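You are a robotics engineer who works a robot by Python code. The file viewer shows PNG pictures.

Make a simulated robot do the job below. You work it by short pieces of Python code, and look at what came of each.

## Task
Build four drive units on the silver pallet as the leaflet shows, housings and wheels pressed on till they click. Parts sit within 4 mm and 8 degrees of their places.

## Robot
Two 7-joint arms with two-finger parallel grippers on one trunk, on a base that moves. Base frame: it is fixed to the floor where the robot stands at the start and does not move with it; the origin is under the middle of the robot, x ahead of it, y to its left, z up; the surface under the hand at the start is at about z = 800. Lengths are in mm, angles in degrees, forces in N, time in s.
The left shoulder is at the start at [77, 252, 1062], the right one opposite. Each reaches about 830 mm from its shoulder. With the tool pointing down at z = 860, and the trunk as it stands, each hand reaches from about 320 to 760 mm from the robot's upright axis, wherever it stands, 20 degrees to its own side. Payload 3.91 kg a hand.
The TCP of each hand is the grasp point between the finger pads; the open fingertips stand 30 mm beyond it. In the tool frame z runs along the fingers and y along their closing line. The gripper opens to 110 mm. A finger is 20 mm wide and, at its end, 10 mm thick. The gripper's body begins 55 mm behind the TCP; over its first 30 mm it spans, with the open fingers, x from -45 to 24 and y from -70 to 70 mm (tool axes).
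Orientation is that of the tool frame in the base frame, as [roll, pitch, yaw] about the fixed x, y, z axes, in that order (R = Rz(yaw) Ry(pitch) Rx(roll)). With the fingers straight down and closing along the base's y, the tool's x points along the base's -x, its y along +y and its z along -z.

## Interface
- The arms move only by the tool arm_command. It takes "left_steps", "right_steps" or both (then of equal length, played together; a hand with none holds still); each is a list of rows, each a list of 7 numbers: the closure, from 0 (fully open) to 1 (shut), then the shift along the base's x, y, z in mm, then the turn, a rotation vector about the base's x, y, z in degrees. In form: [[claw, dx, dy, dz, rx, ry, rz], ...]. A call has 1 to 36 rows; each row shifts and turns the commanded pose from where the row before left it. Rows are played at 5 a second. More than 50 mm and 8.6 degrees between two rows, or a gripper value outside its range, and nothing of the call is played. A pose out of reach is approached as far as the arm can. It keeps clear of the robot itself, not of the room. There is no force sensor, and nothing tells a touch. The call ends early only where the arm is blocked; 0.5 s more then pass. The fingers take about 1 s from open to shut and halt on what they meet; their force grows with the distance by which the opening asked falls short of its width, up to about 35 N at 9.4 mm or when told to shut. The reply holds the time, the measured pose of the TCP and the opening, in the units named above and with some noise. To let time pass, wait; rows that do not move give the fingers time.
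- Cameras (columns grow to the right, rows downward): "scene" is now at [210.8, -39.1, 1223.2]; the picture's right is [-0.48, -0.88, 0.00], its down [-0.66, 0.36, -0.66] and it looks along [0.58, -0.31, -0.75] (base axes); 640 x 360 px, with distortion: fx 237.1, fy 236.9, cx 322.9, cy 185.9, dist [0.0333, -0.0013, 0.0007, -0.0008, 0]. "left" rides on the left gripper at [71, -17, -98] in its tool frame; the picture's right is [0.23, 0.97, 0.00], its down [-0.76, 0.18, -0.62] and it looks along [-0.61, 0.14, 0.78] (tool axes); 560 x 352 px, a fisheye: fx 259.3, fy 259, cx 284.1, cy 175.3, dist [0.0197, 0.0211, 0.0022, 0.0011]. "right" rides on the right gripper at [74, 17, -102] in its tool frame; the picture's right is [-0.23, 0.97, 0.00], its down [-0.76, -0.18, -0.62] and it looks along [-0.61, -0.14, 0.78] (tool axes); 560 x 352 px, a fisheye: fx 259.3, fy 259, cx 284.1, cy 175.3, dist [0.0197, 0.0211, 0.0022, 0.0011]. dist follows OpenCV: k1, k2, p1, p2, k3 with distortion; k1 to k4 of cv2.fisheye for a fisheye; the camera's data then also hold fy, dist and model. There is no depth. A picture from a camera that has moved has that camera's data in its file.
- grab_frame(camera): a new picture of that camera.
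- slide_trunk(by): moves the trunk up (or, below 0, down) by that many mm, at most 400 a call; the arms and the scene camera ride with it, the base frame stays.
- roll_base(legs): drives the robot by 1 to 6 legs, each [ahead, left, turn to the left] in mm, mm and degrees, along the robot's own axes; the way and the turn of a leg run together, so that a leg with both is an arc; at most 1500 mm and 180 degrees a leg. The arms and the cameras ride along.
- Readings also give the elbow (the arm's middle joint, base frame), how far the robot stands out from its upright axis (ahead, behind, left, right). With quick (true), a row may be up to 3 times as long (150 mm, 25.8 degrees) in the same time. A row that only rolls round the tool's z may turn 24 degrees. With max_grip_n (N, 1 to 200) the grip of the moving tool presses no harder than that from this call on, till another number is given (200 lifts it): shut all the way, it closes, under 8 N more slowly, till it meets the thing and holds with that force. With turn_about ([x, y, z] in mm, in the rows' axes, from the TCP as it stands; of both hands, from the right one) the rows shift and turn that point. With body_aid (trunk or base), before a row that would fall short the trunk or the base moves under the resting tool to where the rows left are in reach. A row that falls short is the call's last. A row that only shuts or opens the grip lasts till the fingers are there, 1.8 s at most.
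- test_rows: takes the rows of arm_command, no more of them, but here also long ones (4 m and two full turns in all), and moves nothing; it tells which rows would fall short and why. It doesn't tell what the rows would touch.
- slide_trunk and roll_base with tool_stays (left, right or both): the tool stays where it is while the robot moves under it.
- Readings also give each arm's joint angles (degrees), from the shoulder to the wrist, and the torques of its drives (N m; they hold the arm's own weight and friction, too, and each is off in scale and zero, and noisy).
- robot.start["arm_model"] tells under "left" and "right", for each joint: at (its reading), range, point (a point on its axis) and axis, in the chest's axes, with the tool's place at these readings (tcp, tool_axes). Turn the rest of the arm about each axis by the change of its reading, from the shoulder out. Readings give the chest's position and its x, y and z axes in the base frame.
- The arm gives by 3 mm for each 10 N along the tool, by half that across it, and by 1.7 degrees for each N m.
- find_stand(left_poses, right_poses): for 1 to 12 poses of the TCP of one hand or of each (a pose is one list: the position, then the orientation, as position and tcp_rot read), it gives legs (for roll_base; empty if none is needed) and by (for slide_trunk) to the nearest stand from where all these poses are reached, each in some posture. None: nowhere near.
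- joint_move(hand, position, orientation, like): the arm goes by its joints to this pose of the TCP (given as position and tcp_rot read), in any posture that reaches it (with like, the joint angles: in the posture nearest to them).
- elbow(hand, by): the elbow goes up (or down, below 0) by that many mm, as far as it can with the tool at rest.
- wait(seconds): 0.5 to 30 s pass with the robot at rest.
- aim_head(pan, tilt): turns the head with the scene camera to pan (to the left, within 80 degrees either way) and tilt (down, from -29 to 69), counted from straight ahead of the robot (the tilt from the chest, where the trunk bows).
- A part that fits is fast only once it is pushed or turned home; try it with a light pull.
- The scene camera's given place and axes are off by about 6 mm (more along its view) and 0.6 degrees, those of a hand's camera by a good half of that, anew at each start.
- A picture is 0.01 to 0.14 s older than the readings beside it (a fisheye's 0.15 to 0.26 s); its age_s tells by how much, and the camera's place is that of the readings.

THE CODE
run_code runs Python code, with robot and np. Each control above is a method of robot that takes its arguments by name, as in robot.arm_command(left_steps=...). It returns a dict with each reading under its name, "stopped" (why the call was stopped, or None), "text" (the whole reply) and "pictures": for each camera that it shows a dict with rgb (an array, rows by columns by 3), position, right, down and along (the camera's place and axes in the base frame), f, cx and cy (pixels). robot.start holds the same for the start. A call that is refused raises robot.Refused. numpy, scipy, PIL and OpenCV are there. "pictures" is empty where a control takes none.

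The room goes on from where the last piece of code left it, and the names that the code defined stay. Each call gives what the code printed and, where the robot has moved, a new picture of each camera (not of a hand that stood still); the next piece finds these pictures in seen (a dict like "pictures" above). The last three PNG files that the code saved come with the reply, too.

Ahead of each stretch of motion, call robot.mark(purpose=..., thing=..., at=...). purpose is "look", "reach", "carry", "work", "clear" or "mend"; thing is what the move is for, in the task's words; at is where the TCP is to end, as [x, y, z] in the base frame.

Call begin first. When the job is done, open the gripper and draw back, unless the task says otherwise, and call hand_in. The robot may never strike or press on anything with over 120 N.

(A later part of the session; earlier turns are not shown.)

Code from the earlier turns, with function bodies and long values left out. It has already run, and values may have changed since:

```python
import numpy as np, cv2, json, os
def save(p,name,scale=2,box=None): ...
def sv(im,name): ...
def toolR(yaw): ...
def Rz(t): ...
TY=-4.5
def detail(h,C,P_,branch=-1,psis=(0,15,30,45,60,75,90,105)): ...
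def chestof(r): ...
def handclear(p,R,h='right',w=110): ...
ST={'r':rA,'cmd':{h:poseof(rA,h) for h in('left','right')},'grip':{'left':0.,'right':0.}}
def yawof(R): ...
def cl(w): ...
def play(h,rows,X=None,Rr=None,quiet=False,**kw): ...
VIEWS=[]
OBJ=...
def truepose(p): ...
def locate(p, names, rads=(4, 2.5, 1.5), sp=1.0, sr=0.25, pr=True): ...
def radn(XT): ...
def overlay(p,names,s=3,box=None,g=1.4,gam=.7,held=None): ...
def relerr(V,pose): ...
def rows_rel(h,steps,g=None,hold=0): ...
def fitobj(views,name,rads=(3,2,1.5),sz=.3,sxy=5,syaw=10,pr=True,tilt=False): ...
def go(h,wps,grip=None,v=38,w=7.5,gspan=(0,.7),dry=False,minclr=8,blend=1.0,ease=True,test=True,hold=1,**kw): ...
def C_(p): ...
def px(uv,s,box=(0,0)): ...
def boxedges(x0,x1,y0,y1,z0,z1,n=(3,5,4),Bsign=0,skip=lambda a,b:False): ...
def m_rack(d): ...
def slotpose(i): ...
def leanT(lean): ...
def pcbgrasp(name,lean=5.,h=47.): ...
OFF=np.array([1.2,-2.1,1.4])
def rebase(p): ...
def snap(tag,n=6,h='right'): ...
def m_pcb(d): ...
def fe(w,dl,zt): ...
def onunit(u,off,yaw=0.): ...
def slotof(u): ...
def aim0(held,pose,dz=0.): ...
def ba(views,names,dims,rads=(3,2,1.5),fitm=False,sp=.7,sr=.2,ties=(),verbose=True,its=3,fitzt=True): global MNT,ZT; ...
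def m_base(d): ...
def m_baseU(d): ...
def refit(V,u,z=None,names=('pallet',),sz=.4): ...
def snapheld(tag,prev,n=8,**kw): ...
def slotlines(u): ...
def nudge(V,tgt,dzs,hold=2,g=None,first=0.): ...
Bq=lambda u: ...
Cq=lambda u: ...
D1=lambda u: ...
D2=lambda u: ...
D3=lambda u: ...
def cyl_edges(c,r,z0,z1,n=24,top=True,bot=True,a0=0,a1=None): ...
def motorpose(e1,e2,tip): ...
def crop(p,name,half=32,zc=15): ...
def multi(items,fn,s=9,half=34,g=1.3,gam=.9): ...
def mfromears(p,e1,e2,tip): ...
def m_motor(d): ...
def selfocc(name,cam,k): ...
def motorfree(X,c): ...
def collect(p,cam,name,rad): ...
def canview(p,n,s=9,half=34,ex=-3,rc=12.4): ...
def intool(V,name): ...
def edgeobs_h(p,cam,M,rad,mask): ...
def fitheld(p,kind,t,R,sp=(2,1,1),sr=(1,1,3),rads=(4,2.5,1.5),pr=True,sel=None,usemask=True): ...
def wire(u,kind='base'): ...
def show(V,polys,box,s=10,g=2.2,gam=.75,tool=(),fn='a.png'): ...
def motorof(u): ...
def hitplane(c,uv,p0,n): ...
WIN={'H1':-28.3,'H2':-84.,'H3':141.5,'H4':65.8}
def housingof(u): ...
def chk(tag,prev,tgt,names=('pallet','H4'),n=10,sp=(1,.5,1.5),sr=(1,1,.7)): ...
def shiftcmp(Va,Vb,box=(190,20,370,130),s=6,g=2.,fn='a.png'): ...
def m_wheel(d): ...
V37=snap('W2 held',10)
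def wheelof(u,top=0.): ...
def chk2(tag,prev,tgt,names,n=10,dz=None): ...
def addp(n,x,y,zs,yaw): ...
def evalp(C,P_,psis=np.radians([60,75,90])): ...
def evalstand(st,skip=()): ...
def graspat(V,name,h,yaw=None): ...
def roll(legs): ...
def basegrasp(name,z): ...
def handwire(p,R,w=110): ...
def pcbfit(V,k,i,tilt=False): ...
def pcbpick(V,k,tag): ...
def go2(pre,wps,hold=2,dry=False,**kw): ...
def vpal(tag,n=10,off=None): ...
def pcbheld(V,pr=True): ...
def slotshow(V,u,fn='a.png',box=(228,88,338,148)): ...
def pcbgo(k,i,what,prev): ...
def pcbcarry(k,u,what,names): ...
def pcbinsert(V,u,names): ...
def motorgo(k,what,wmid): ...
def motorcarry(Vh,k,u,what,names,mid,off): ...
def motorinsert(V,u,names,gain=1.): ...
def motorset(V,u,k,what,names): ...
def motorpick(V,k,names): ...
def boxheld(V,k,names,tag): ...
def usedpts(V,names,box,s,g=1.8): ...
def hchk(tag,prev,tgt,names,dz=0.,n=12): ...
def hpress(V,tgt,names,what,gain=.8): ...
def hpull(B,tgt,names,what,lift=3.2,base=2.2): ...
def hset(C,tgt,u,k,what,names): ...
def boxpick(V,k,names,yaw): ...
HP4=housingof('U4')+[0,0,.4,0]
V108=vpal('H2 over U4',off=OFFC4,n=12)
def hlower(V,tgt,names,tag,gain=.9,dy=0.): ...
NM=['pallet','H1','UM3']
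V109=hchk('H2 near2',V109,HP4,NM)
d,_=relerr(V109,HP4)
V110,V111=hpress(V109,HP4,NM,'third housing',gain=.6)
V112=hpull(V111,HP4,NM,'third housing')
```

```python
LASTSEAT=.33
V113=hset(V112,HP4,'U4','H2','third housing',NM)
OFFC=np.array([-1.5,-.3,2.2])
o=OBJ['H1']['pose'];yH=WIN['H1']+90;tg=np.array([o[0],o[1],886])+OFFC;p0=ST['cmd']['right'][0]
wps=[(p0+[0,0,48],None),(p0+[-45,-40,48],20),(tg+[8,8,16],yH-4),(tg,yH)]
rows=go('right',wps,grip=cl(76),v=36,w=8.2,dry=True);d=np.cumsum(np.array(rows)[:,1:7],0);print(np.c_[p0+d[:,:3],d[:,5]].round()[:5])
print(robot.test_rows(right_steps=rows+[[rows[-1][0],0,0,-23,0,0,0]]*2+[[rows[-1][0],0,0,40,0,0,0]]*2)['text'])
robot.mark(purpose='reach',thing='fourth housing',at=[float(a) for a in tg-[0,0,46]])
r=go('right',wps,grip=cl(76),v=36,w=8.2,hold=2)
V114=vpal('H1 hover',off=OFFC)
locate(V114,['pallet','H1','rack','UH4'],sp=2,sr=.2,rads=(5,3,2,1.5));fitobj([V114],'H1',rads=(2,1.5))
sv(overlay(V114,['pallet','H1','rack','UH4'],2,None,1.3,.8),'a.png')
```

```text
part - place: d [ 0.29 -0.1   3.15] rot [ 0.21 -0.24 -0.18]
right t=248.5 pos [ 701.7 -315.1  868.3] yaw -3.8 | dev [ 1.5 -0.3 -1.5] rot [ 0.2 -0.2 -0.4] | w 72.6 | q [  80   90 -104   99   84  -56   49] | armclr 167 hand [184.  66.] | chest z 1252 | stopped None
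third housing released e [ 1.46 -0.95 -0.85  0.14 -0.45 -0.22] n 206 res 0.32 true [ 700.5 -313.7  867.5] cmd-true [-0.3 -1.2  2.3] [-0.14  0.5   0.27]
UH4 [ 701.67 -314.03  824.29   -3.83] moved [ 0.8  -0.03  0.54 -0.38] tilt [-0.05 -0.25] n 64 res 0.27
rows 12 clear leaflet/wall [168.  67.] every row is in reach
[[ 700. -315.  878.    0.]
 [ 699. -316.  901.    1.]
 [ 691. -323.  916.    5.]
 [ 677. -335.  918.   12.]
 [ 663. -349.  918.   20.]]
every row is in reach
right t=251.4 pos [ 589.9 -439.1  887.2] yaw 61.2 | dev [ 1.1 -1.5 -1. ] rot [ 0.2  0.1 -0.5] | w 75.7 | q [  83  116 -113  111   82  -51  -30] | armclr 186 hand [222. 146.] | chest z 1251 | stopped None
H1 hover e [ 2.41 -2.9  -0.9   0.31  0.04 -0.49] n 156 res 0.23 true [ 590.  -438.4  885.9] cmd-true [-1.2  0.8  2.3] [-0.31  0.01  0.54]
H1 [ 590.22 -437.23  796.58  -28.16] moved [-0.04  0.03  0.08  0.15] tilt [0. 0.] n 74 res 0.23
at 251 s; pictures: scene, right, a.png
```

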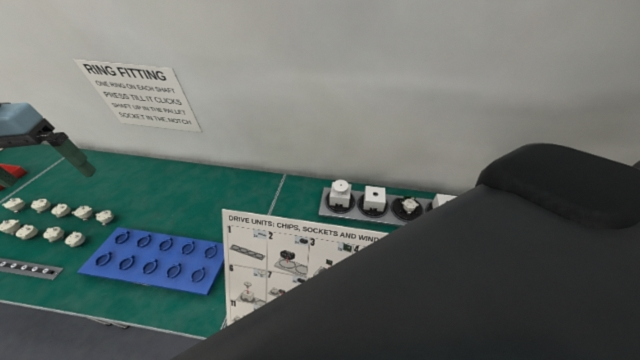

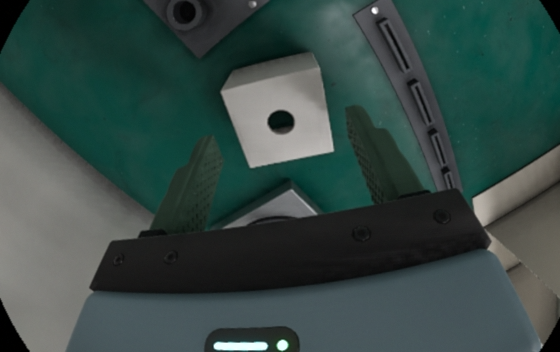

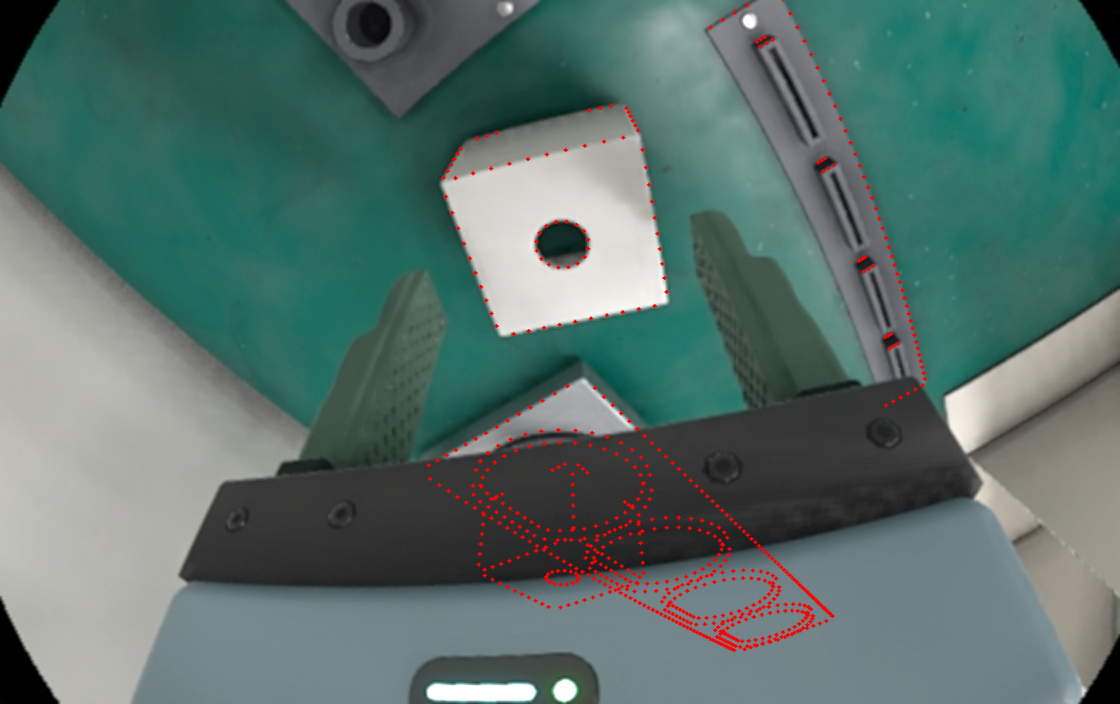

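```python
V115=boxpick(V114,'H1',['rack','pallet'],61.8)
sv(overlay(V115,[],3,(130,20,450,260),1.1,1,held=V115['held']),'b.png')
OFFC3=np.array([-1.3,-2.5,2.4]);HP3=housingof('U3')+[0,0,.4,0]
p,R=aim0(V115['held'],HP3,46.);p=p-OFF+OFFC3;R=toolR(yawof(R)+.3);print(p,yawof(R));p0=ST['cmd']['right'][0]
assert abs(yawof(R)+93.5)<3
wps=[(p0+[0,3,45],57),(p0+[15,70,82],20),((660,-255,927),-45),(p+[-3,-3,10],yawof(R)+4),(p,R)]
rows=go('right',wps,v=36,w=8.3,dry=True);d=np.cumsum(np.array(rows)[:,1:7],0);print(np.c_[p0+d[:,:3],d[:,5]+62].round()[::2])
robot.mark(purpose='carry',thing='fourth housing',at=[float(a) for a in p-[0,0,46]])
r=go('right',wps,v=36,w=8.3,hold=2)
OBJ['H1old']=OBJ.pop('H1')
V116=vpal('H1 over U3',off=OFFC3,n=12)
fitheld(V116,*V115['held'],sp=(1,.5,.3),sr=(.5,1,.5));NM=['pallet']
locate(V116,NM,sp=2,sr=.2,rads=(6,4,2.5,1.5));relerr(V116,HP3)
sv(usedpts(V116,['pallet'],(175,0,375,135),6),'c.png')
show(V116,wire('U3')+wire('U2'),(190,0,380,130),s=6,g=2.4)
```

```text
[  0.24963349   1.12613574 -46.10547097] 62.38145880240671
right t=252.9 pos [ 590.4 -439.3  841.2] yaw 61.9 | dev [ 1.4 -2.9 -0.9] rot [ 0.1 -0.  -0.5] | w 71.5 | q [  82  110 -121  106   81  -42  -28] | armclr 184 hand [232. 146.] | chest z 1251 | stopped None
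right t=253.9 pos [ 590.2 -439.5  841.1] yaw 61.9 | dev [ 1.2 -3.1 -1. ] rot [ 0.1 -0.  -0.5] | w 58.7 | q [  82  110 -121  106   81  -42  -28] | armclr 184 hand [232. 146.] | chest z 1251 | stopped None
H1 held e [ 2.76 -3.15 -0.24 -0.1  -0.02 -0.25] n 48 res 0.16 true [ 590.6 -437.5  840.5] cmd-true [-1.6  1.   1.6] [0.1  0.07 0.3 ]
expected [-0.1   0.51 43.88] [ 590.21845982 -437.23342407  796.58116726 -208.16151342]
held box [-2.500e-01  2.000e-02  4.335e+01] rot [ 9.000e-02 -2.800e-01  9.002e+01] d [-0.16 -0.49 -0.53 -0.13 -0.06 -0.27] sd [0.17 0.21 0.21 0.3  0.17 0.24] n 56 res 0.28
[ 706.04832295 -210.09440555  915.50541912] -93.42334790530424
rows 22 clear leaflet/wall [104.  54.] every row is in reach
[[ 589. -436.  850.   61.]
 [ 591. -423.  892.   51.]
 [ 598. -394.  909.   35.]
 [ 605. -365.  923.   19.]
 [ 619. -337.  925.    3.]
 [ 632. -310.  926.  -13.]
 [ 646. -282.  926.  -29.]
 [ 660. -256.  927.  -46.]
 [ 676. -240.  926.  -62.]
 [ 691. -224.  926.  -78.]
 [ 704. -212.  919.  -92.]]
right t=258.8 pos [ 707.6 -211.6  915.2] yaw -93.3 | dev [ 1.6 -1.5 -0.3] rot [-0.2  0.   0.1] | w 58.7 | q [  86   82 -100  104   82  -68  153] | armclr 156 hand [192.  52.] | chest z 1253 | stopped None
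held box [-0.08 -0.23 43.44] rot [ 3.900e-01 -6.000e-02  8.994e+01] d [ 0.17 -0.25  0.09 -0.05  0.33  0.08] sd [0.16 0.2  0.18 0.32 0.18 0.2 ] n 55 res 0.27
H1 over U3 e [ 2.6  -0.18 -0.33  0.    0.04  0.  ] n 54 res 0.19 true [ 707.5 -208.2  913.8] cmd-true [-1.4 -1.9  1.7] [-0.    0.01  0.05]
part - place: d [-0.1  -0.4  46.58] rot [ 0.22 -0.29  0.17]
at 259 s; pictures: scene, right, b.png, c.png, a.png
```

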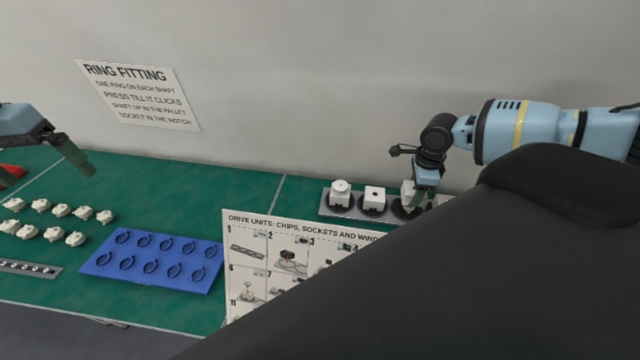

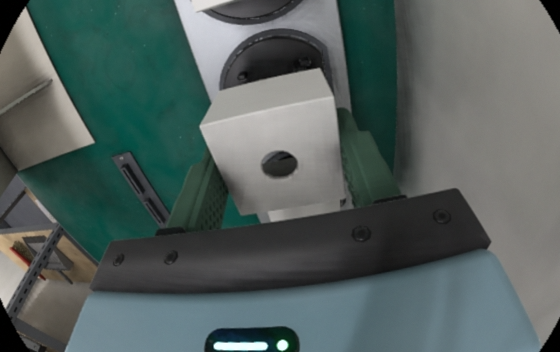

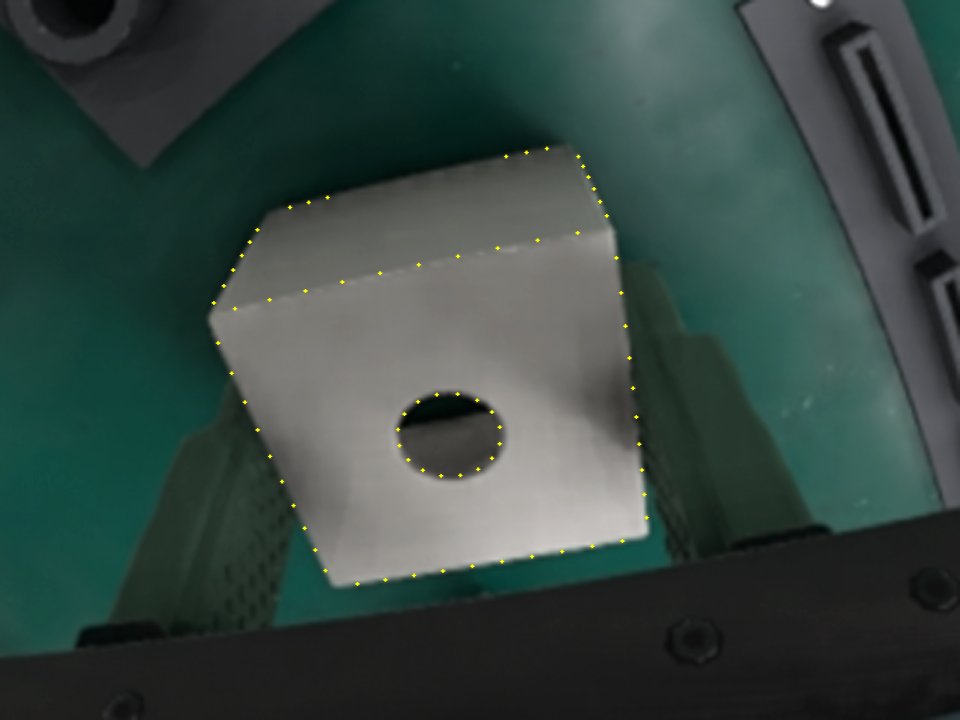

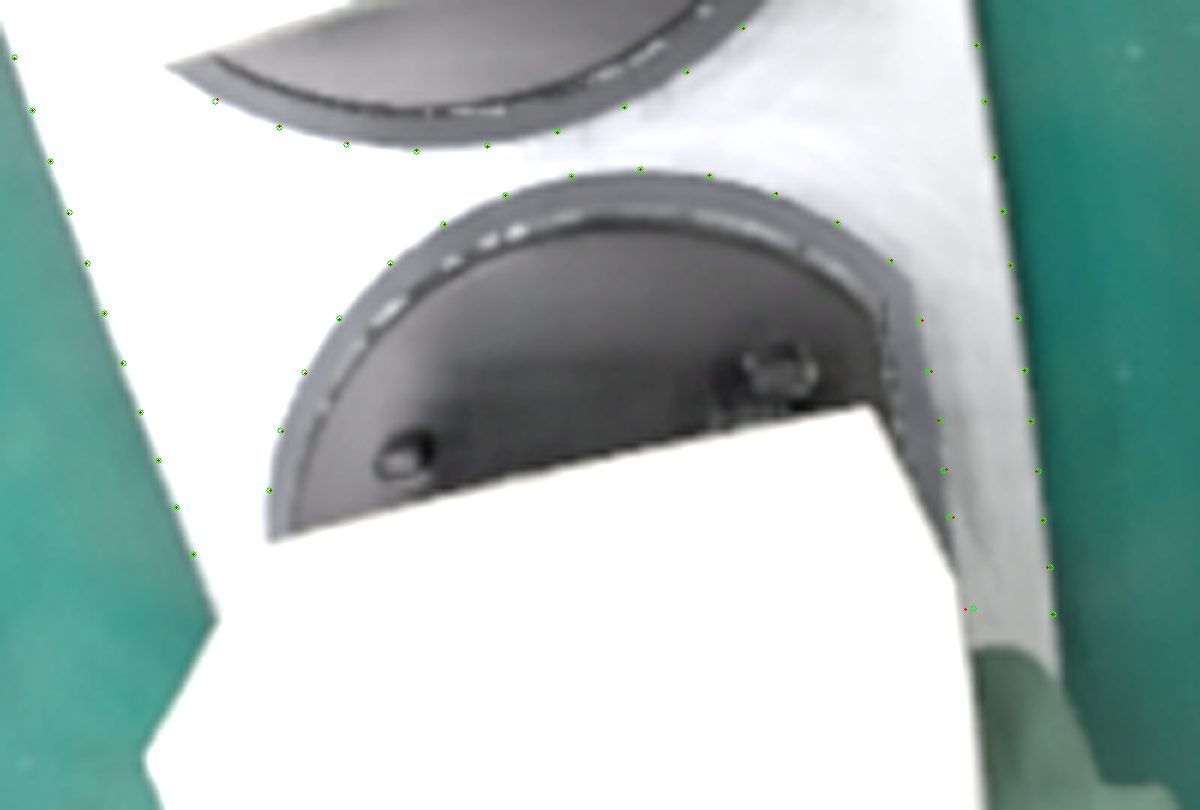

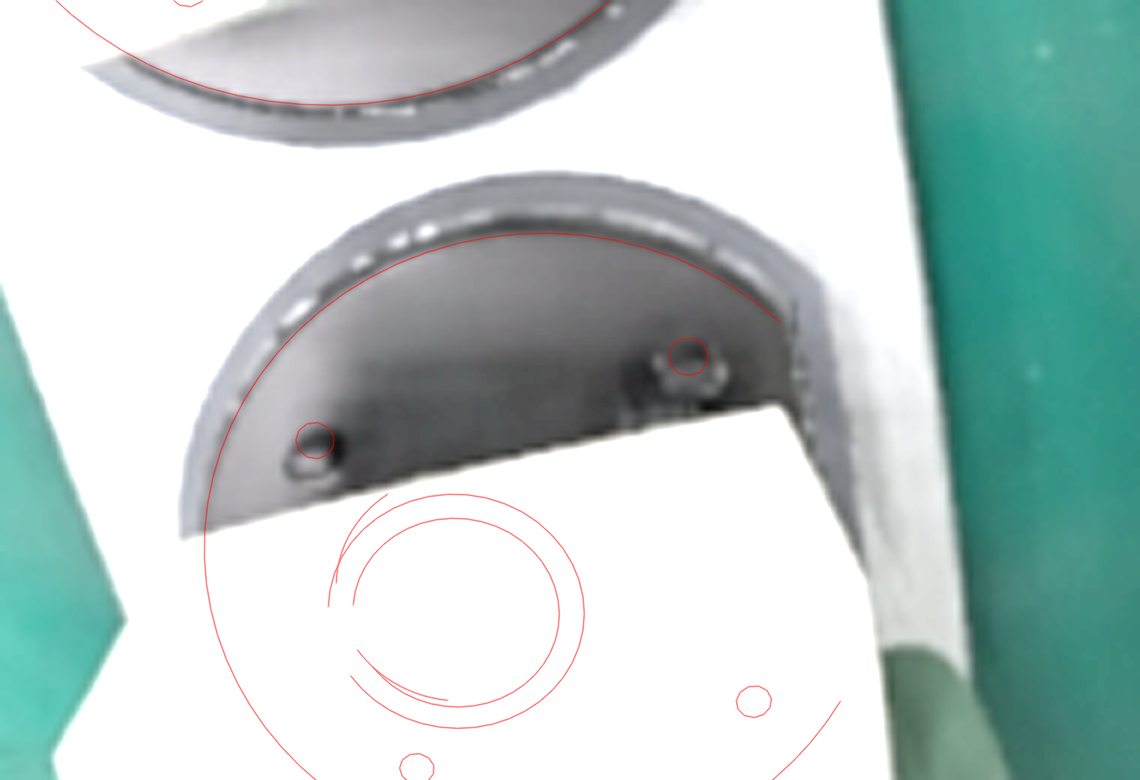

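```python
V117=hlower(V116,HP3,NM,'H1',gain=.7)
d,_=relerr(V117,HP3)
if np.hypot(d[0],d[1])>1.0:
    dw=Rz(np.radians(HP3[3]))@d;r=play('right',rows_rel('right',[(-dw[0]*.6,-dw[1]*.6,-1.2)],hold=2));V117=hchk('H1 near2',V117,HP3,NM);d,_=relerr(V117,HP3)
assert np.hypot(d[0],d[1])<1.1
V118,V119=hpress(V117,HP3,NM,'fourth housing',gain=.6)
sv(usedpts(V119 if V119 is not None else V118,['pallet'],(175,0,375,190),5),'a.png')
```

```text
part - place: d [-0.1  -0.4  46.58] rot [ 0.22 -0.29  0.17]
right t=260.2 pos [ 706.4 -211.7  879. ] yaw -93.9 | dev [ 0.3 -1.9 -0.9] rot [-0.  -0.  -0.3] | w 58.7 | q [  89   80 -108  102   81  -62  154] | armclr 151 hand [192.  53.] | chest z 1251 | stopped None
H1 near e [ 2.61 -0.78 -0.16  0.04  0.22 -0.09] n 53 res 0.18 true [ 707.5 -208.5  878.4] cmd-true [-1.4 -1.3  1.6] [-0.04 -0.17  0.14]
held box [-0.14 -0.13 43.45] rot [ 0.38 -0.12 89.97] d [-0.06  0.11  0.01 -0.04 -0.05 -0.02] sd [0.18 0.19 0.2  0.3  0.17 0.2 ] n 58 res 0.25
part - place: d [-0.13 -0.71 11.17] rot [ 0.24 -0.11 -0.09]
part - place: d [-0.13 -0.71 11.17] rot [ 0.24 -0.11 -0.09]
part - place: d [-0.13 -0.71 11.17] rot [ 0.24 -0.11 -0.09]
right t=261.3 pos [ 707.6 -210.7  872.9] yaw -93.9 | dev [ 1.4 -1.3  0.3] rot [-0.  -0.  -0.3] | w 58.7 | q [  88   79 -108  101   81  -61  154] | armclr 149 hand [191.  52.] | chest z 1251 | stopped None
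fourth housing on pins e [ 3.02 -0.42  0.02  0.04  0.23 -0.12] n 52 res 0.19 true [ 708.1 -207.7  871.2] cmd-true [-1.8 -1.7  1.4] [-0.04 -0.18  0.17]
held box [-0.05 -0.16 43.29] rot [ 0.41 -0.1  89.96] d [ 0.04  0.08 -0.15 -0.05 -0.02 -0.02] sd [0.18 0.21 0.22 0.3  0.17 0.23] n 56 res 0.28
part - place: d [0.33 0.11 3.97] rot [ 0.24 -0.1  -0.13]
part - place: d [0.33 0.11 3.97] rot [ 0.24 -0.1  -0.13]
right t=262.8 pos [ 708.5 -210.1  868.9] yaw -93.9 | dev [ 2.3 -0.7 10.1] rot [-0.1 -0.1 -0.3] | w 58.7 | q [  87   78 -108  100   81  -60  154] | armclr 148 hand [191.  51.] | chest z 1250 | stopped None
[2.98, 0.29, 0.79, -0.32, 0.0, 1.12, 0.02]
fourth housing pressed e [ 3.370e+00 -3.700e-01  1.019e+01  1.000e-02  2.600e-01 -1.300e-01] n 52 res 0.22 true [ 708.4 -207.7  867.6] cmd-true [-2.2 -1.7 -8.8] [-0.01 -0.21  0.18]
held box [-0.22 -0.05 43.51] rot [ 0.35 -0.13 90.02] d [-0.14  0.18  0.07 -0.02 -0.07 -0.08] sd [0.17 0.19 0.2  0.29 0.17 0.21] n 57 res 0.28
part - place: d [0.66 0.16 0.38] rot [ 0.21 -0.08 -0.14]
at 263 s; pictures: scene, right, a.png
```

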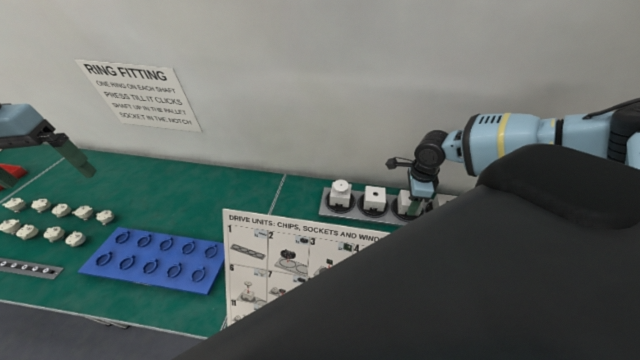

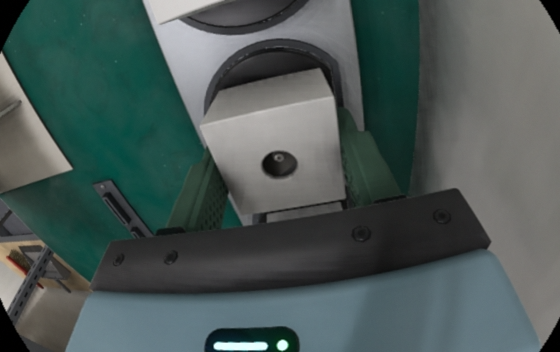

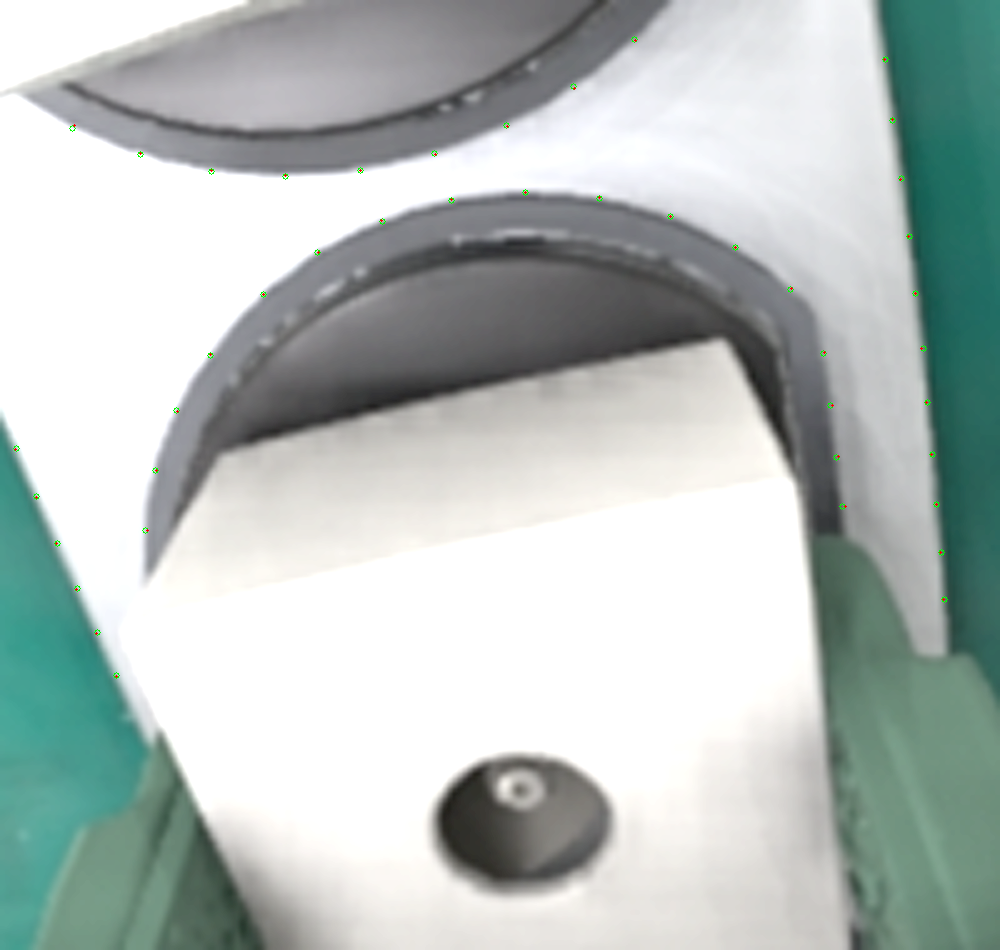

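```python
V120=hpull(V119,HP3,NM,'fourth housing',base=1.6)
shiftcmp(V119,V120,(190,20,370,190),5,1.6)
```

```text
right t=264.1 pos [ 707.4 -210.3  871.8] yaw -94.0 | dev [ 1.2 -0.9 -0.6] rot [-0.  -0.3 -0.4] | w 58.7 | q [  87   79 -108  101   80  -60  154] | armclr 148 hand [191.  53.] | chest z 1251 | stopped None
fourth housing pull e [ 3.3  -0.39 -0.99  0.    0.23 -0.13] n 52 res 0.25 true [ 708.3 -207.7  870. ] cmd-true [-2.1 -1.7  2.4] [-0.   -0.18  0.18]
held box [-0.18 -0.08 43.64] rot [ 3.800e-01 -5.000e-02  9.004e+01] d [-0.09  0.16  0.2   0.01 -0.   -0.1 ] sd [0.17 0.19 0.21 0.29 0.17 0.22] n 56 res 0.24
part - place: d [0.61 0.13 2.79] rot [ 0.21 -0.1  -0.14]
at 264 s; pictures: scene, a.png
```

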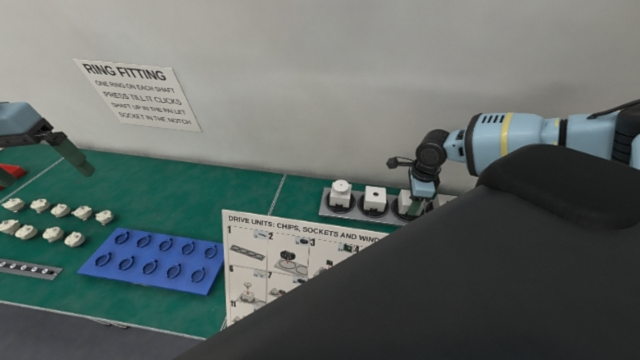

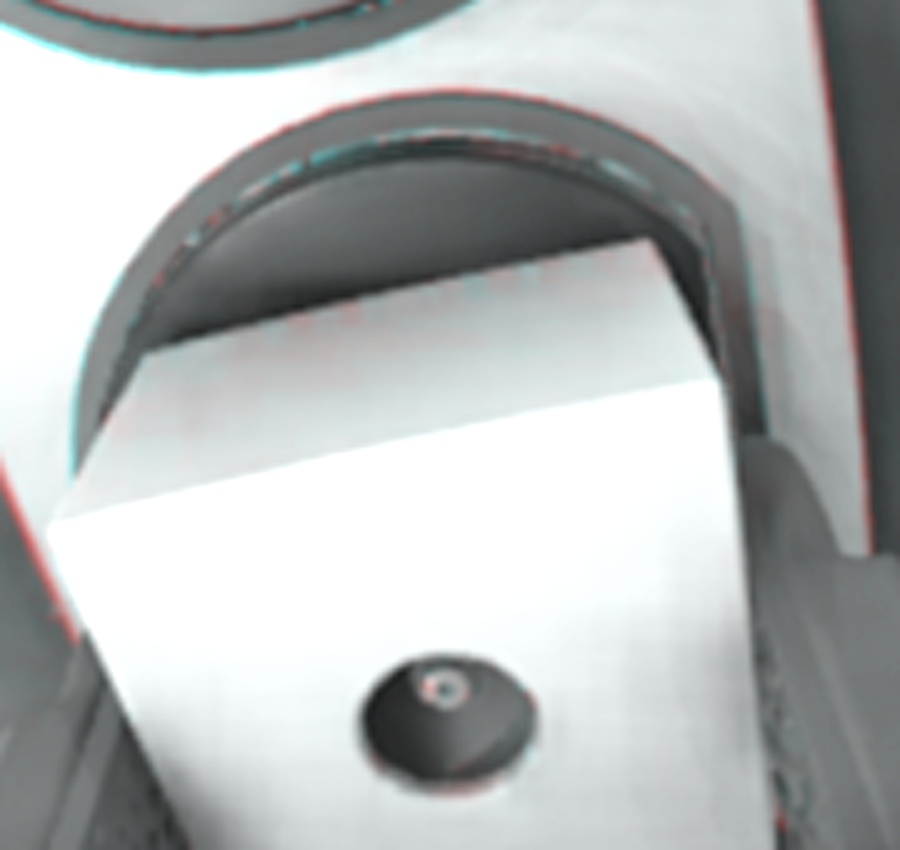

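```python
LASTSEAT=.38
V121=hset(V120,HP3,'U3','H1','fourth housing',['pallet'])
print(OBJ['UH3'])
save(V121,'a.png',2)
```

```text
part - place: d [0.61 0.13 2.79] rot [ 0.21 -0.1  -0.14]
right t=264.9 pos [ 705.2 -209.9  869.5] yaw -94.0 | dev [-1.  -0.5 -0.2] rot [-0.1 -0.2 -0.4] | w 72.8 | q [  87   79 -108  101   80  -60  154] | armclr 148 hand [182.  55.] | chest z 1251 | stopped None
fourth housing released e [ 2.66  0.38 -0.44 -0.07  0.22 -0.05] n 53 res 0.19 true [ 707.7 -206.9  867.8] cmd-true [-1.5 -2.5  1.8] [ 0.07 -0.17  0.1 ]
UH3 [ 708.11 -207.7   824.28   -3.92] moved [ 0.76  0.15  0.52 -0.22] tilt [0.1 0.2] n 66 res 0.37
{'kind': 'box', 'pose': array([ 708.11156897, -207.70319282,  824.27883665,   -3.92379156]), 'table': False}
at 265 s; pictures: scene, right, a.png
```

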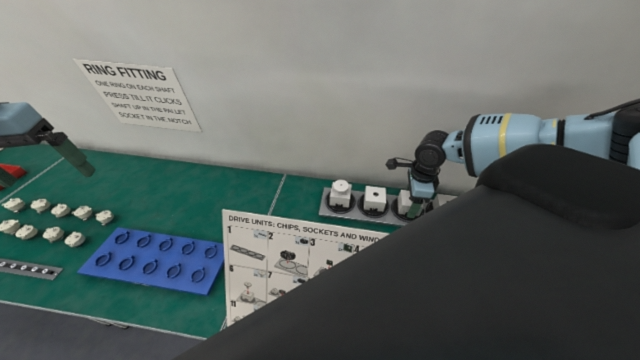

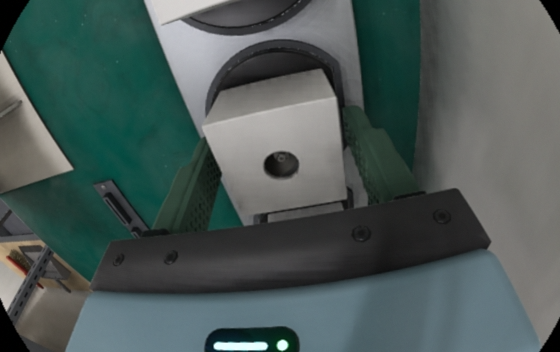

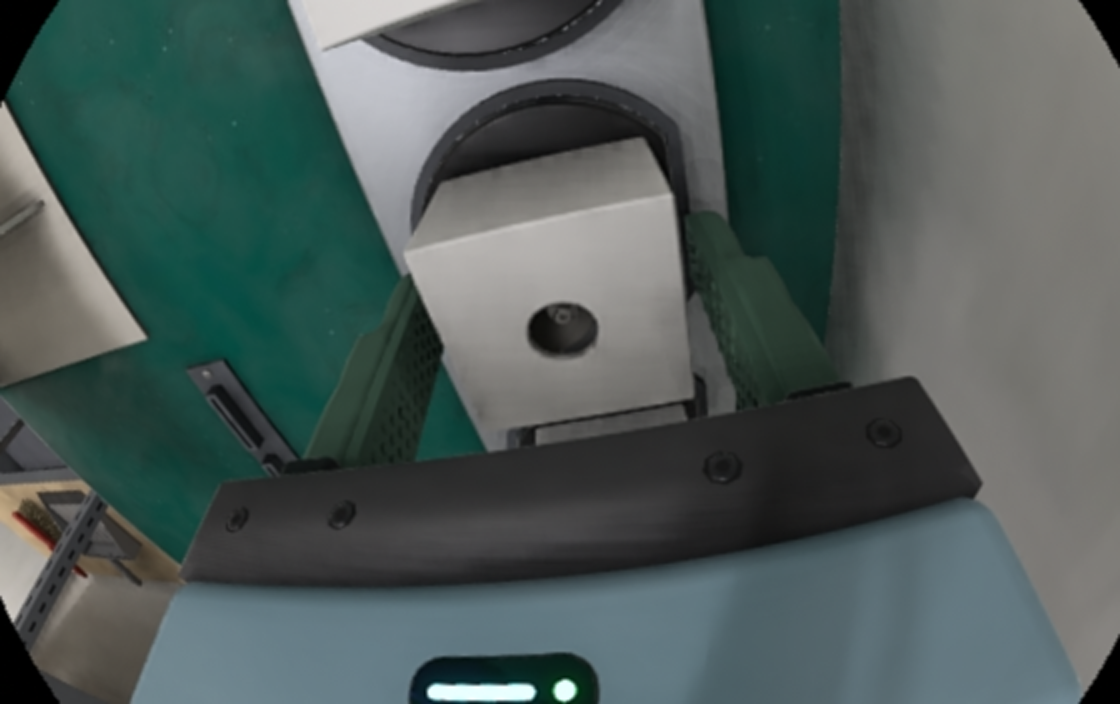

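```python
C=chestof(ST['r']);print(C[0],ST['r']['robot x, y, heading'])
for nm in ['W1','W3','W4']:
    o=OBJ[nm]['pose']
    for yaw in (-4.5,-30,-60,-94):
        print(nm,yaw,detail('right',C,[o[0],o[1],860,yaw],psis=(45,60,75,90,105,120)))
for nm in ['UH2','UH3','UH4']:
    o=OBJ[nm]['pose']
    for yaw in (-4.5,-30,-60,-94):
        print(nm,yaw,detail('right',C,[o[0],o[1],912,yaw],psis=(45,60,75,90,105,120)), np.round(handclear(np.array([o[0],o[1],910]),toolR(yaw),'right',58)))
```

```text
[ 130.8  -17.8 1251.3] [132.5, -16.0, 34.8]
W1 -4.5 45:c185,m22(j2)q7=18 60:c185,m16(j2)q7=17 75:c185,m9(j2)q7=13 90:c185,m7(j1)q7=9 90:c185,m2(j2)q7=9 105:c182,m19(j1)q7=3 120:c175,m18(j6)q7=-3
W1 -30 45:c185,m22(j2)q7=44 60:c185,m16(j2)q7=42 75:c185,m9(j2)q7=39 90:c185,m7(j1)q7=34 90:c185,m2(j2)q7=34 105:c182,m19(j1)q7=29 120:c175,m18(j6)q7=22
W1 -60 45:c185,m22(j2)q7=74 60:c185,m16(j2)q7=72 75:c185,m9(j2)q7=69 90:c185,m7(j1)q7=64 90:c185,m2(j2)q7=64 105:c182,m19(j1)q7=59 120:c175,m18(j6)q7=52
W1 -94 45:c185,m22(j2)q7=108 60:c185,m16(j2)q7=106 75:c185,m9(j2)q7=103 90:c185,m7(j1)q7=98 90:c185,m2(j2)q7=98 105:c182,m19(j1)q7=93 120:c175,m18(j6)q7=86
W3 -4.5 45:c185,m20(j3)q7=0 60:c185,m14(j2)q7=0 75:c185,m8(j2)q7=0 90:c185,m7(j1)q7=-3 90:c185,m3(j2)q7=-3 105:c182,m18(j1)q7=-8 120:c175,m20(j6)q7=-14
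W3 -30 45:c185,m20(j3)q7=24 60:c185,m14(j2)q7=25 75:c185,m8(j2)q7=24 90:c185,m7(j1)q7=21 90:c185,m3(j2)q7=21 105:c182,m18(j1)q7=17 120:c175,m20(j6)q7=11
W3 -60 45:c185,m20(j3)q7=54 60:c185,m14(j2)q7=55 75:c185,m8(j2)q7=54 90:c185,m7(j1)q7=51 90:c185,m3(j2)q7=51 105:c182,m18(j1)q7=47 120:c175,m20(j6)q7=41
W3 -94 45:c185,m20(j3)q7=88 60:c185,m14(j2)q7=89 75:c185,m8(j2)q7=88 90:c185,m7(j1)q7=85 90:c185,m3(j2)q7=85 105:c182,m18(j1)q7=81 120:c175,m20(j6)q7=75
W4 -4.5 45:c185,m22(j3)q7=-4 60:c185,m20(j3)q7=-1 75:c183,m0(j1)q7=-1 75:c183,m20(j2)q7=-1 90:c181,m12(j1)q7=-3 90:c181,m14(j2)q7=-3 105:c176,m23(j1)q7=-7 105:c176,m9(j2)q7=-7 120:c166,m22(j6)q7=-12 120:c166,m5(j2)q7=-12
W4 -30 45:c185,m22(j3)q7=20 60:c185,m20(j3)q7=23 75:c183,m0(j1)q7=23 75:c183,m20(j2)q7=23 90:c181,m12(j1)q7=21 90:c181,m14(j2)q7=21 105:c176,m23(j1)q7=18 105:c176,m9(j2)q7=18 120:c166,m22(j6)q7=13 120:c166,m5(j2)q7=13
W4 -60 45:c185,m22(j3)q7=50 60:c185,m20(j3)q7=53 75:c183,m0(j1)q7=53 75:c183,m20(j2)q7=53 90:c181,m12(j1)q7=51 90:c181,m14(j2)q7=51 105:c176,m23(j1)q7=48 105:c176,m9(j2)q7=48 120:c166,m22(j6)q7=43 120:c166,m5(j2)q7=43
W4 -94 45:c185,m22(j3)q7=84 60:c185,m20(j3)q7=87 75:c183,m0(j1)q7=87 75:c183,m20(j2)q7=87 90:c181,m12(j1)q7=85 90:c181,m14(j2)q7=85 105:c176,m23(j1)q7=82 105:c176,m9(j2)q7=82 120:c166,m22(j6)q7=77 120:c166,m5(j2)q7=77
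UH2 -4.5 45:c160,m12(j1)q7=73 60:c149,m9(j3)q7=75 60:c149,m1(j1)q7=75 75:c133,m37(j3)q7=74 90:c114,m36(j6)q7=72 105:c91,m25(j6)q7=68 120:c63,m14(j6)q7=63 [149.  71.]
UH2 -30 45:c160,m12(j1)q7=98 60:c149,m9(j3)q7=100 60:c149,m1(j1)q7=100 75:c133,m37(j3)q7=100 90:c114,m36(j6)q7=98 105:c91,m25(j6)q7=94 120:c63,m14(j6)q7=88 [165.  67.]
UH2 -60 45:c160,m12(j1)q7=128 60:c149,m9(j3)q7=130 60:c149,m1(j1)q7=130 75:c133,m37(j3)q7=130 90:c114,m36(j6)q7=128 105:c91,m25(j6)q7=124 120:c63,m14(j6)q7=118 [190.  53.]
UH2 -94 45:c160,m9(j7)q7=162 60:c149,m7(j7)q7=164 60:c149,m1(j1)q7=164 75:c133,m7(j7)q7=164 90:c114,m9(j7)q7=162 105:c91,m13(j7)q7=158 120:c63,m14(j6)q7=152 [192.  54.]
UH3 -4.5 45:c170,m26(j1)q7=63 60:c163,m17(j1)q7=65 75:c153,m39(j4)q7=64 90:c140,m35(j6)q7=61 105:c122,m24(j6)q7=57 120:c100,m13(j6)q7=51 [152.  68.]
UH3 -30 45:c170,m26(j1)q7=89 60:c163,m17(j1)q7=90 75:c153,m39(j4)q7=89 90:c140,m35(j6)q7=86 105:c122,m24(j6)q7=82 120:c100,m13(j6)q7=76 [167.  65.]
UH3 -60 45:c170,m26(j1)q7=119 60:c163,m17(j1)q7=120 75:c153,m39(j4)q7=119 90:c140,m35(j6)q7=116 105:c122,m24(j6)q7=112 120:c100,m13(j6)q7=106 [193.  50.]
UH3 -94 45:c170,m18(j7)q7=153 60:c163,m17(j7)q7=154 75:c153,m18(j7)q7=153 90:c140,m21(j7)q7=150 105:c122,m24(j6)q7=146 120:c100,m13(j6)q7=140 [194.  52.]
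UH4 -4.5 45:c178,m38(j2)q7=47 60:c175,m41(j4)q7=49 75:c168,m3(j1)q7=48 75:c168,m16(j3)q7=48 90:c159,m36(j6)q7=46 105:c146,m24(j6)q7=41 120:c128,m13(j6)q7=36 [171.  66.]
UH4 -30 45:c178,m38(j2)q7=73 60:c175,m41(j4)q7=74 75:c168,m3(j1)q7=74 75:c168,m16(j3)q7=74 90:c159,m36(j6)q7=71 105:c146,m24(j6)q7=67 120:c128,m13(j6)q7=61 [175.  62.]
UH4 -60 45:c178,m38(j2)q7=103 60:c175,m41(j4)q7=104 75:c168,m3(j1)q7=104 75:c168,m16(j3)q7=104 90:c159,m36(j6)q7=101 105:c146,m24(j6)q7=97 120:c128,m13(j6)q7=91 [205.  48.]
UH4 -94 45:c178,m34(j7)q7=137 60:c175,m33(j7)q7=138 75:c168,m3(j1)q7=138 75:c168,m16(j3)q7=138 90:c159,m36(j6)q7=135 105:c146,m24(j6)q7=131 120:c128,m13(j6)q7=125 [210.  49.]
at 265 s; pictures: none, as the robot has not moved
```

```python
p0=ST['cmd']['right'][0];print(p0,yawof(ST['cmd']['right'][1]))
OC=np.array([-.4,-1.,2.4])
o=OBJ['W1']['pose']
hv=np.r_[o[:2],884]+OC
wps=[(p0+[0,0,58],None),(np.array([620,-360,932.]),-50),(hv+[4,8,26],TY),(hv,TY)]
rows=go('right',wps,grip=cl(58),dry=True,gspan=(.25,.7))
X=p0+np.cumsum(np.array(rows)[:,1:4],0);print(np.c_[X.round(0),np.cumsum(np.array(rows)[:,6]).round(0),110*(1-np.array(rows)[:,0])].round(0))
print(ST['r']['right_elbow'] if 'right_elbow' in ST['r'] else ST['r'].keys())
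```

```text
[ 706.24300342 -209.4033495   869.66386251] -93.59802754773047
rows 17 clear leaflet/wall [131.  54.] every row is in reach
[[ 706. -209.  878.    0.   72.]
 [ 706. -211.  904.    0.   72.]
 [ 700. -221.  925.    3.   72.]
 [ 687. -243.  929.   10.   72.]
 [ 673. -267.  929.   17.   71.]
 [ 659. -292.  930.   24.   69.]
 [ 645. -316.  931.   31.   67.]
 [ 631. -341.  931.   38.   65.]
 [ 617. -365.  931.   45.   63.]
 [ 602. -389.  928.   52.   61.]
 [ 587. -414.  925.   59.   60.]
 [ 572. -438.  922.   66.   58.]
 [ 557. -463.  919.   73.   58.]
 [ 542. -487.  916.   80.   58.]
 [ 529. -509.  909.   86.   58.]
 [ 521. -522.  894.   89.   58.]
 [ 520. -525.  886.   89.   58.]]
[549.7, -421.4, 1215.8]
at 265 s; pictures: scene
```

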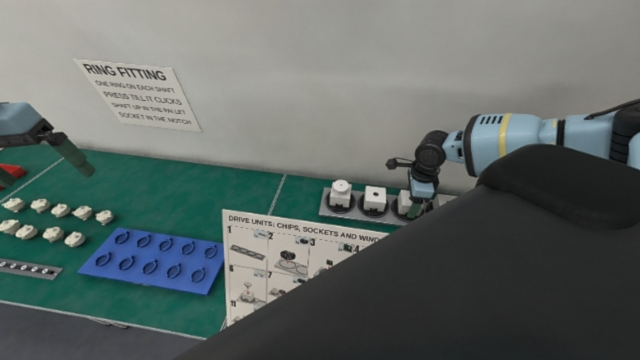

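```python
robot.mark(purpose='reach',thing='second wheel',at=[float(a) for a in np.r_[o[:2],858]])
go('right',wps,grip=cl(58),gspan=(.25,.7),hold=2)
V122=vpal('over W1',n=10,off=OC)
save(V122,'a.png',2)
```

```text
right t=268.8 pos [ 520.4 -527.1  885.5] yaw -4.8 | dev [ 0.5 -2.2 -0.9] rot [ 0.2 -0.3 -0.3] | w 58.4 | q [  87  130 -120  108   86  -49   17] | armclr 185 hand [276. 230.] | chest z 1251 | stopped None
at 269 s; pictures: scene, right, a.png
```

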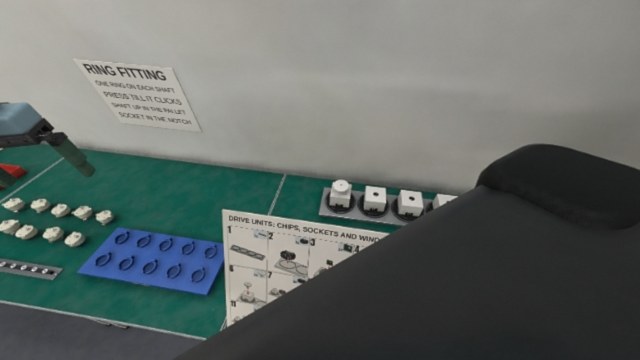

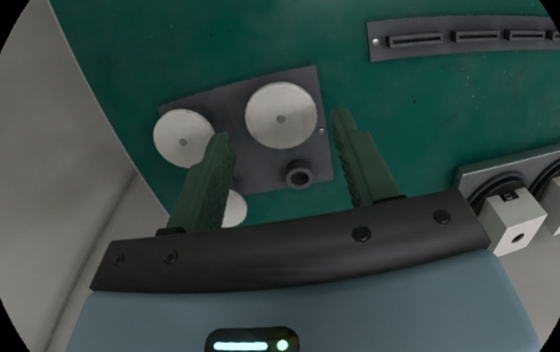

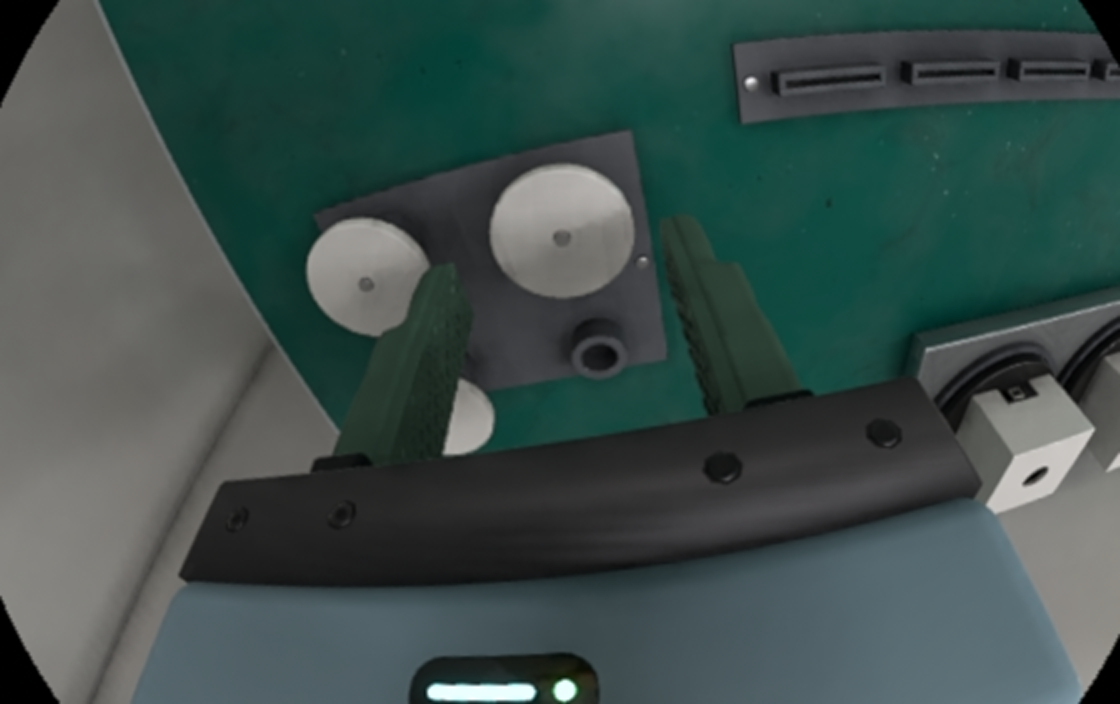

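```python
locate(V122,['W1','W3','W4','rack'],sp=3,sr=.3,rads=(7,5,3,2,1.5))
locate(V122,['W1','W3','W4'],sp=3,sr=.25,rads=(3,2,1.5))
W1old=OBJ['W1']['pose'].copy()
fitobj([V122],'W1',syaw=.01)
print(intool(V122,'W1')[0])
sv(overlay(V122,['W1','W3','W4','rack'],s=3,box=(130,0,560,260)),'a.png')
# earlier wheel pick for comparison
for V in VIEWS:
    if 'W2' in V['tag'] or 'wheel' in V['tag']: print(V['tag'],V['cmd'][0].round(1),V['grip'],truepose(V)[0].round(1), None if 'held' not in V else V['held'][1].round(2))
```

```text
over W1 e [ 1.73 -1.56 -0.38 -0.02 -0.05 -0.25] n 184 res 0.19 true [ 520.4 -524.4  884.6] cmd-true [-0.5 -0.5  1.8] [0.02 0.1  0.3 ]
over W1 e [ 1.72 -1.62 -0.28  0.06 -0.04 -0.24] n 96 res 0.15 true [ 520.4 -524.5  884.7] cmd-true [-0.5 -0.5  1.7] [-0.06  0.09  0.29]
W1 [ 520.35 -523.98  835.3    -0.  ] moved [ 0.04 -0.03 -0.06 -0.  ] tilt [0. 0.] n 48 res 0.12
[ 0.19289478  0.41614018 49.416671  ]
W2 hover [ 591.2 -532.   885.4] 58.9 [ 589.5 -530.3  882.8] None
W2 held [ 591.5 -531.7  860.3] 44.6 [ 589.4 -529.5  858. ] [-0.72 -0.12 22.42]
W2 over U1 [7.228e+02 7.000e-01 9.360e+02] 44.6 [720.5   3.3 931.6] [-0.72 -0.12 22.42]
W2 in hole [723.5   1.5 925. ] 44.6 [721.4   4.7 921.3] [-0.72 -0.12 22.42]
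W2 down [723.3   1.1 915.5] 44.6 [721.2   4.9 913.2] [-0.72 -0.12 22.42]
W2 press [7.233e+02 9.000e-01 9.095e+02] 44.6 [720.9   4.5 912.1] [-0.72 -0.12 22.42]
W2 press2 [7.233e+02 9.000e-01 9.060e+02] 44.6 [721.    4.7 912. ] [-0.72 -0.12 22.42]
W2 pull [7.233e+02 9.000e-01 9.180e+02] 44.6 [721.3   3.6 914.9] [-0.72 -0.12 22.42]
at 269 s; pictures: a.png
```

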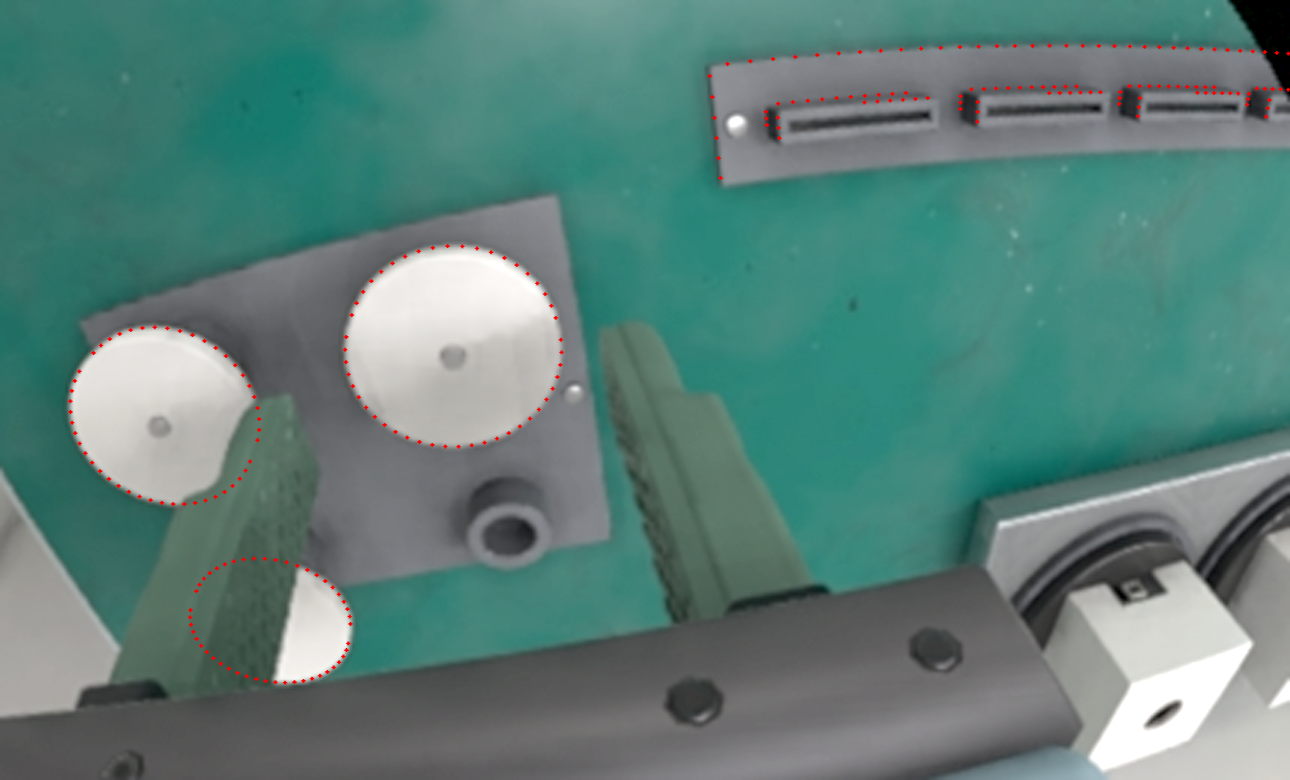

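```python
def wpick(V,W,tag):
    t,R=intool(V,W);tt,Rt=truepose(V)
    d=Rt@(t-np.array([-.3,-.1,22.5]));print('move',d.round(2))
    play('right',rows_rel('right',[(d[0],d[1],d[2]*.45),(0,0,d[2]*.38),(0,0,d[2]*.17)],g=cl(55),hold=1)+[[1,0,0,0,0,0,0]],max_grip_n=35)
    H=snap(tag,10);H['e']=V['e'].copy();H['occ']=V.get('occ',{});H['full']=V.get('full')
    OBJ[W]['pose'][3]=yawof(truepose(H)[1]);t,R=intool(H,W);print('predicted',t.round(2))
    fitheld(H,'wheel',t,R,sp=(2,1,1),sr=(.7,.7,.01));return H
V123=wpick(V122,'W1','W1 held')
shiftcmp(V37,V123,box=(200,70,380,220),s=6,g=1.)
```

```text
move [ -0.4    0.58 -26.92]
right t=270.7 pos [ 520.6 -524.6  858.5] yaw -5.0 | dev [ 1.1 -0.2 -1. ] rot [ 0.2 -0.1 -0.5] | w 44.6 | q [  90  128 -126  106   84  -46   18] | armclr 186 hand [279. 229.] | chest z 1252 | stopped None
predicted [-0.3 -0.1 22.5]
held wheel [-0.32 -0.16 22.2 ] rot [0.02 0.21 0.  ] d [-0.02 -0.06 -0.3  -0.09  0.12  0.  ] sd [0.24 0.14 0.47 0.56 0.58 0.01] n 33 res 0.10
at 271 s; pictures: scene, right, a.png
```

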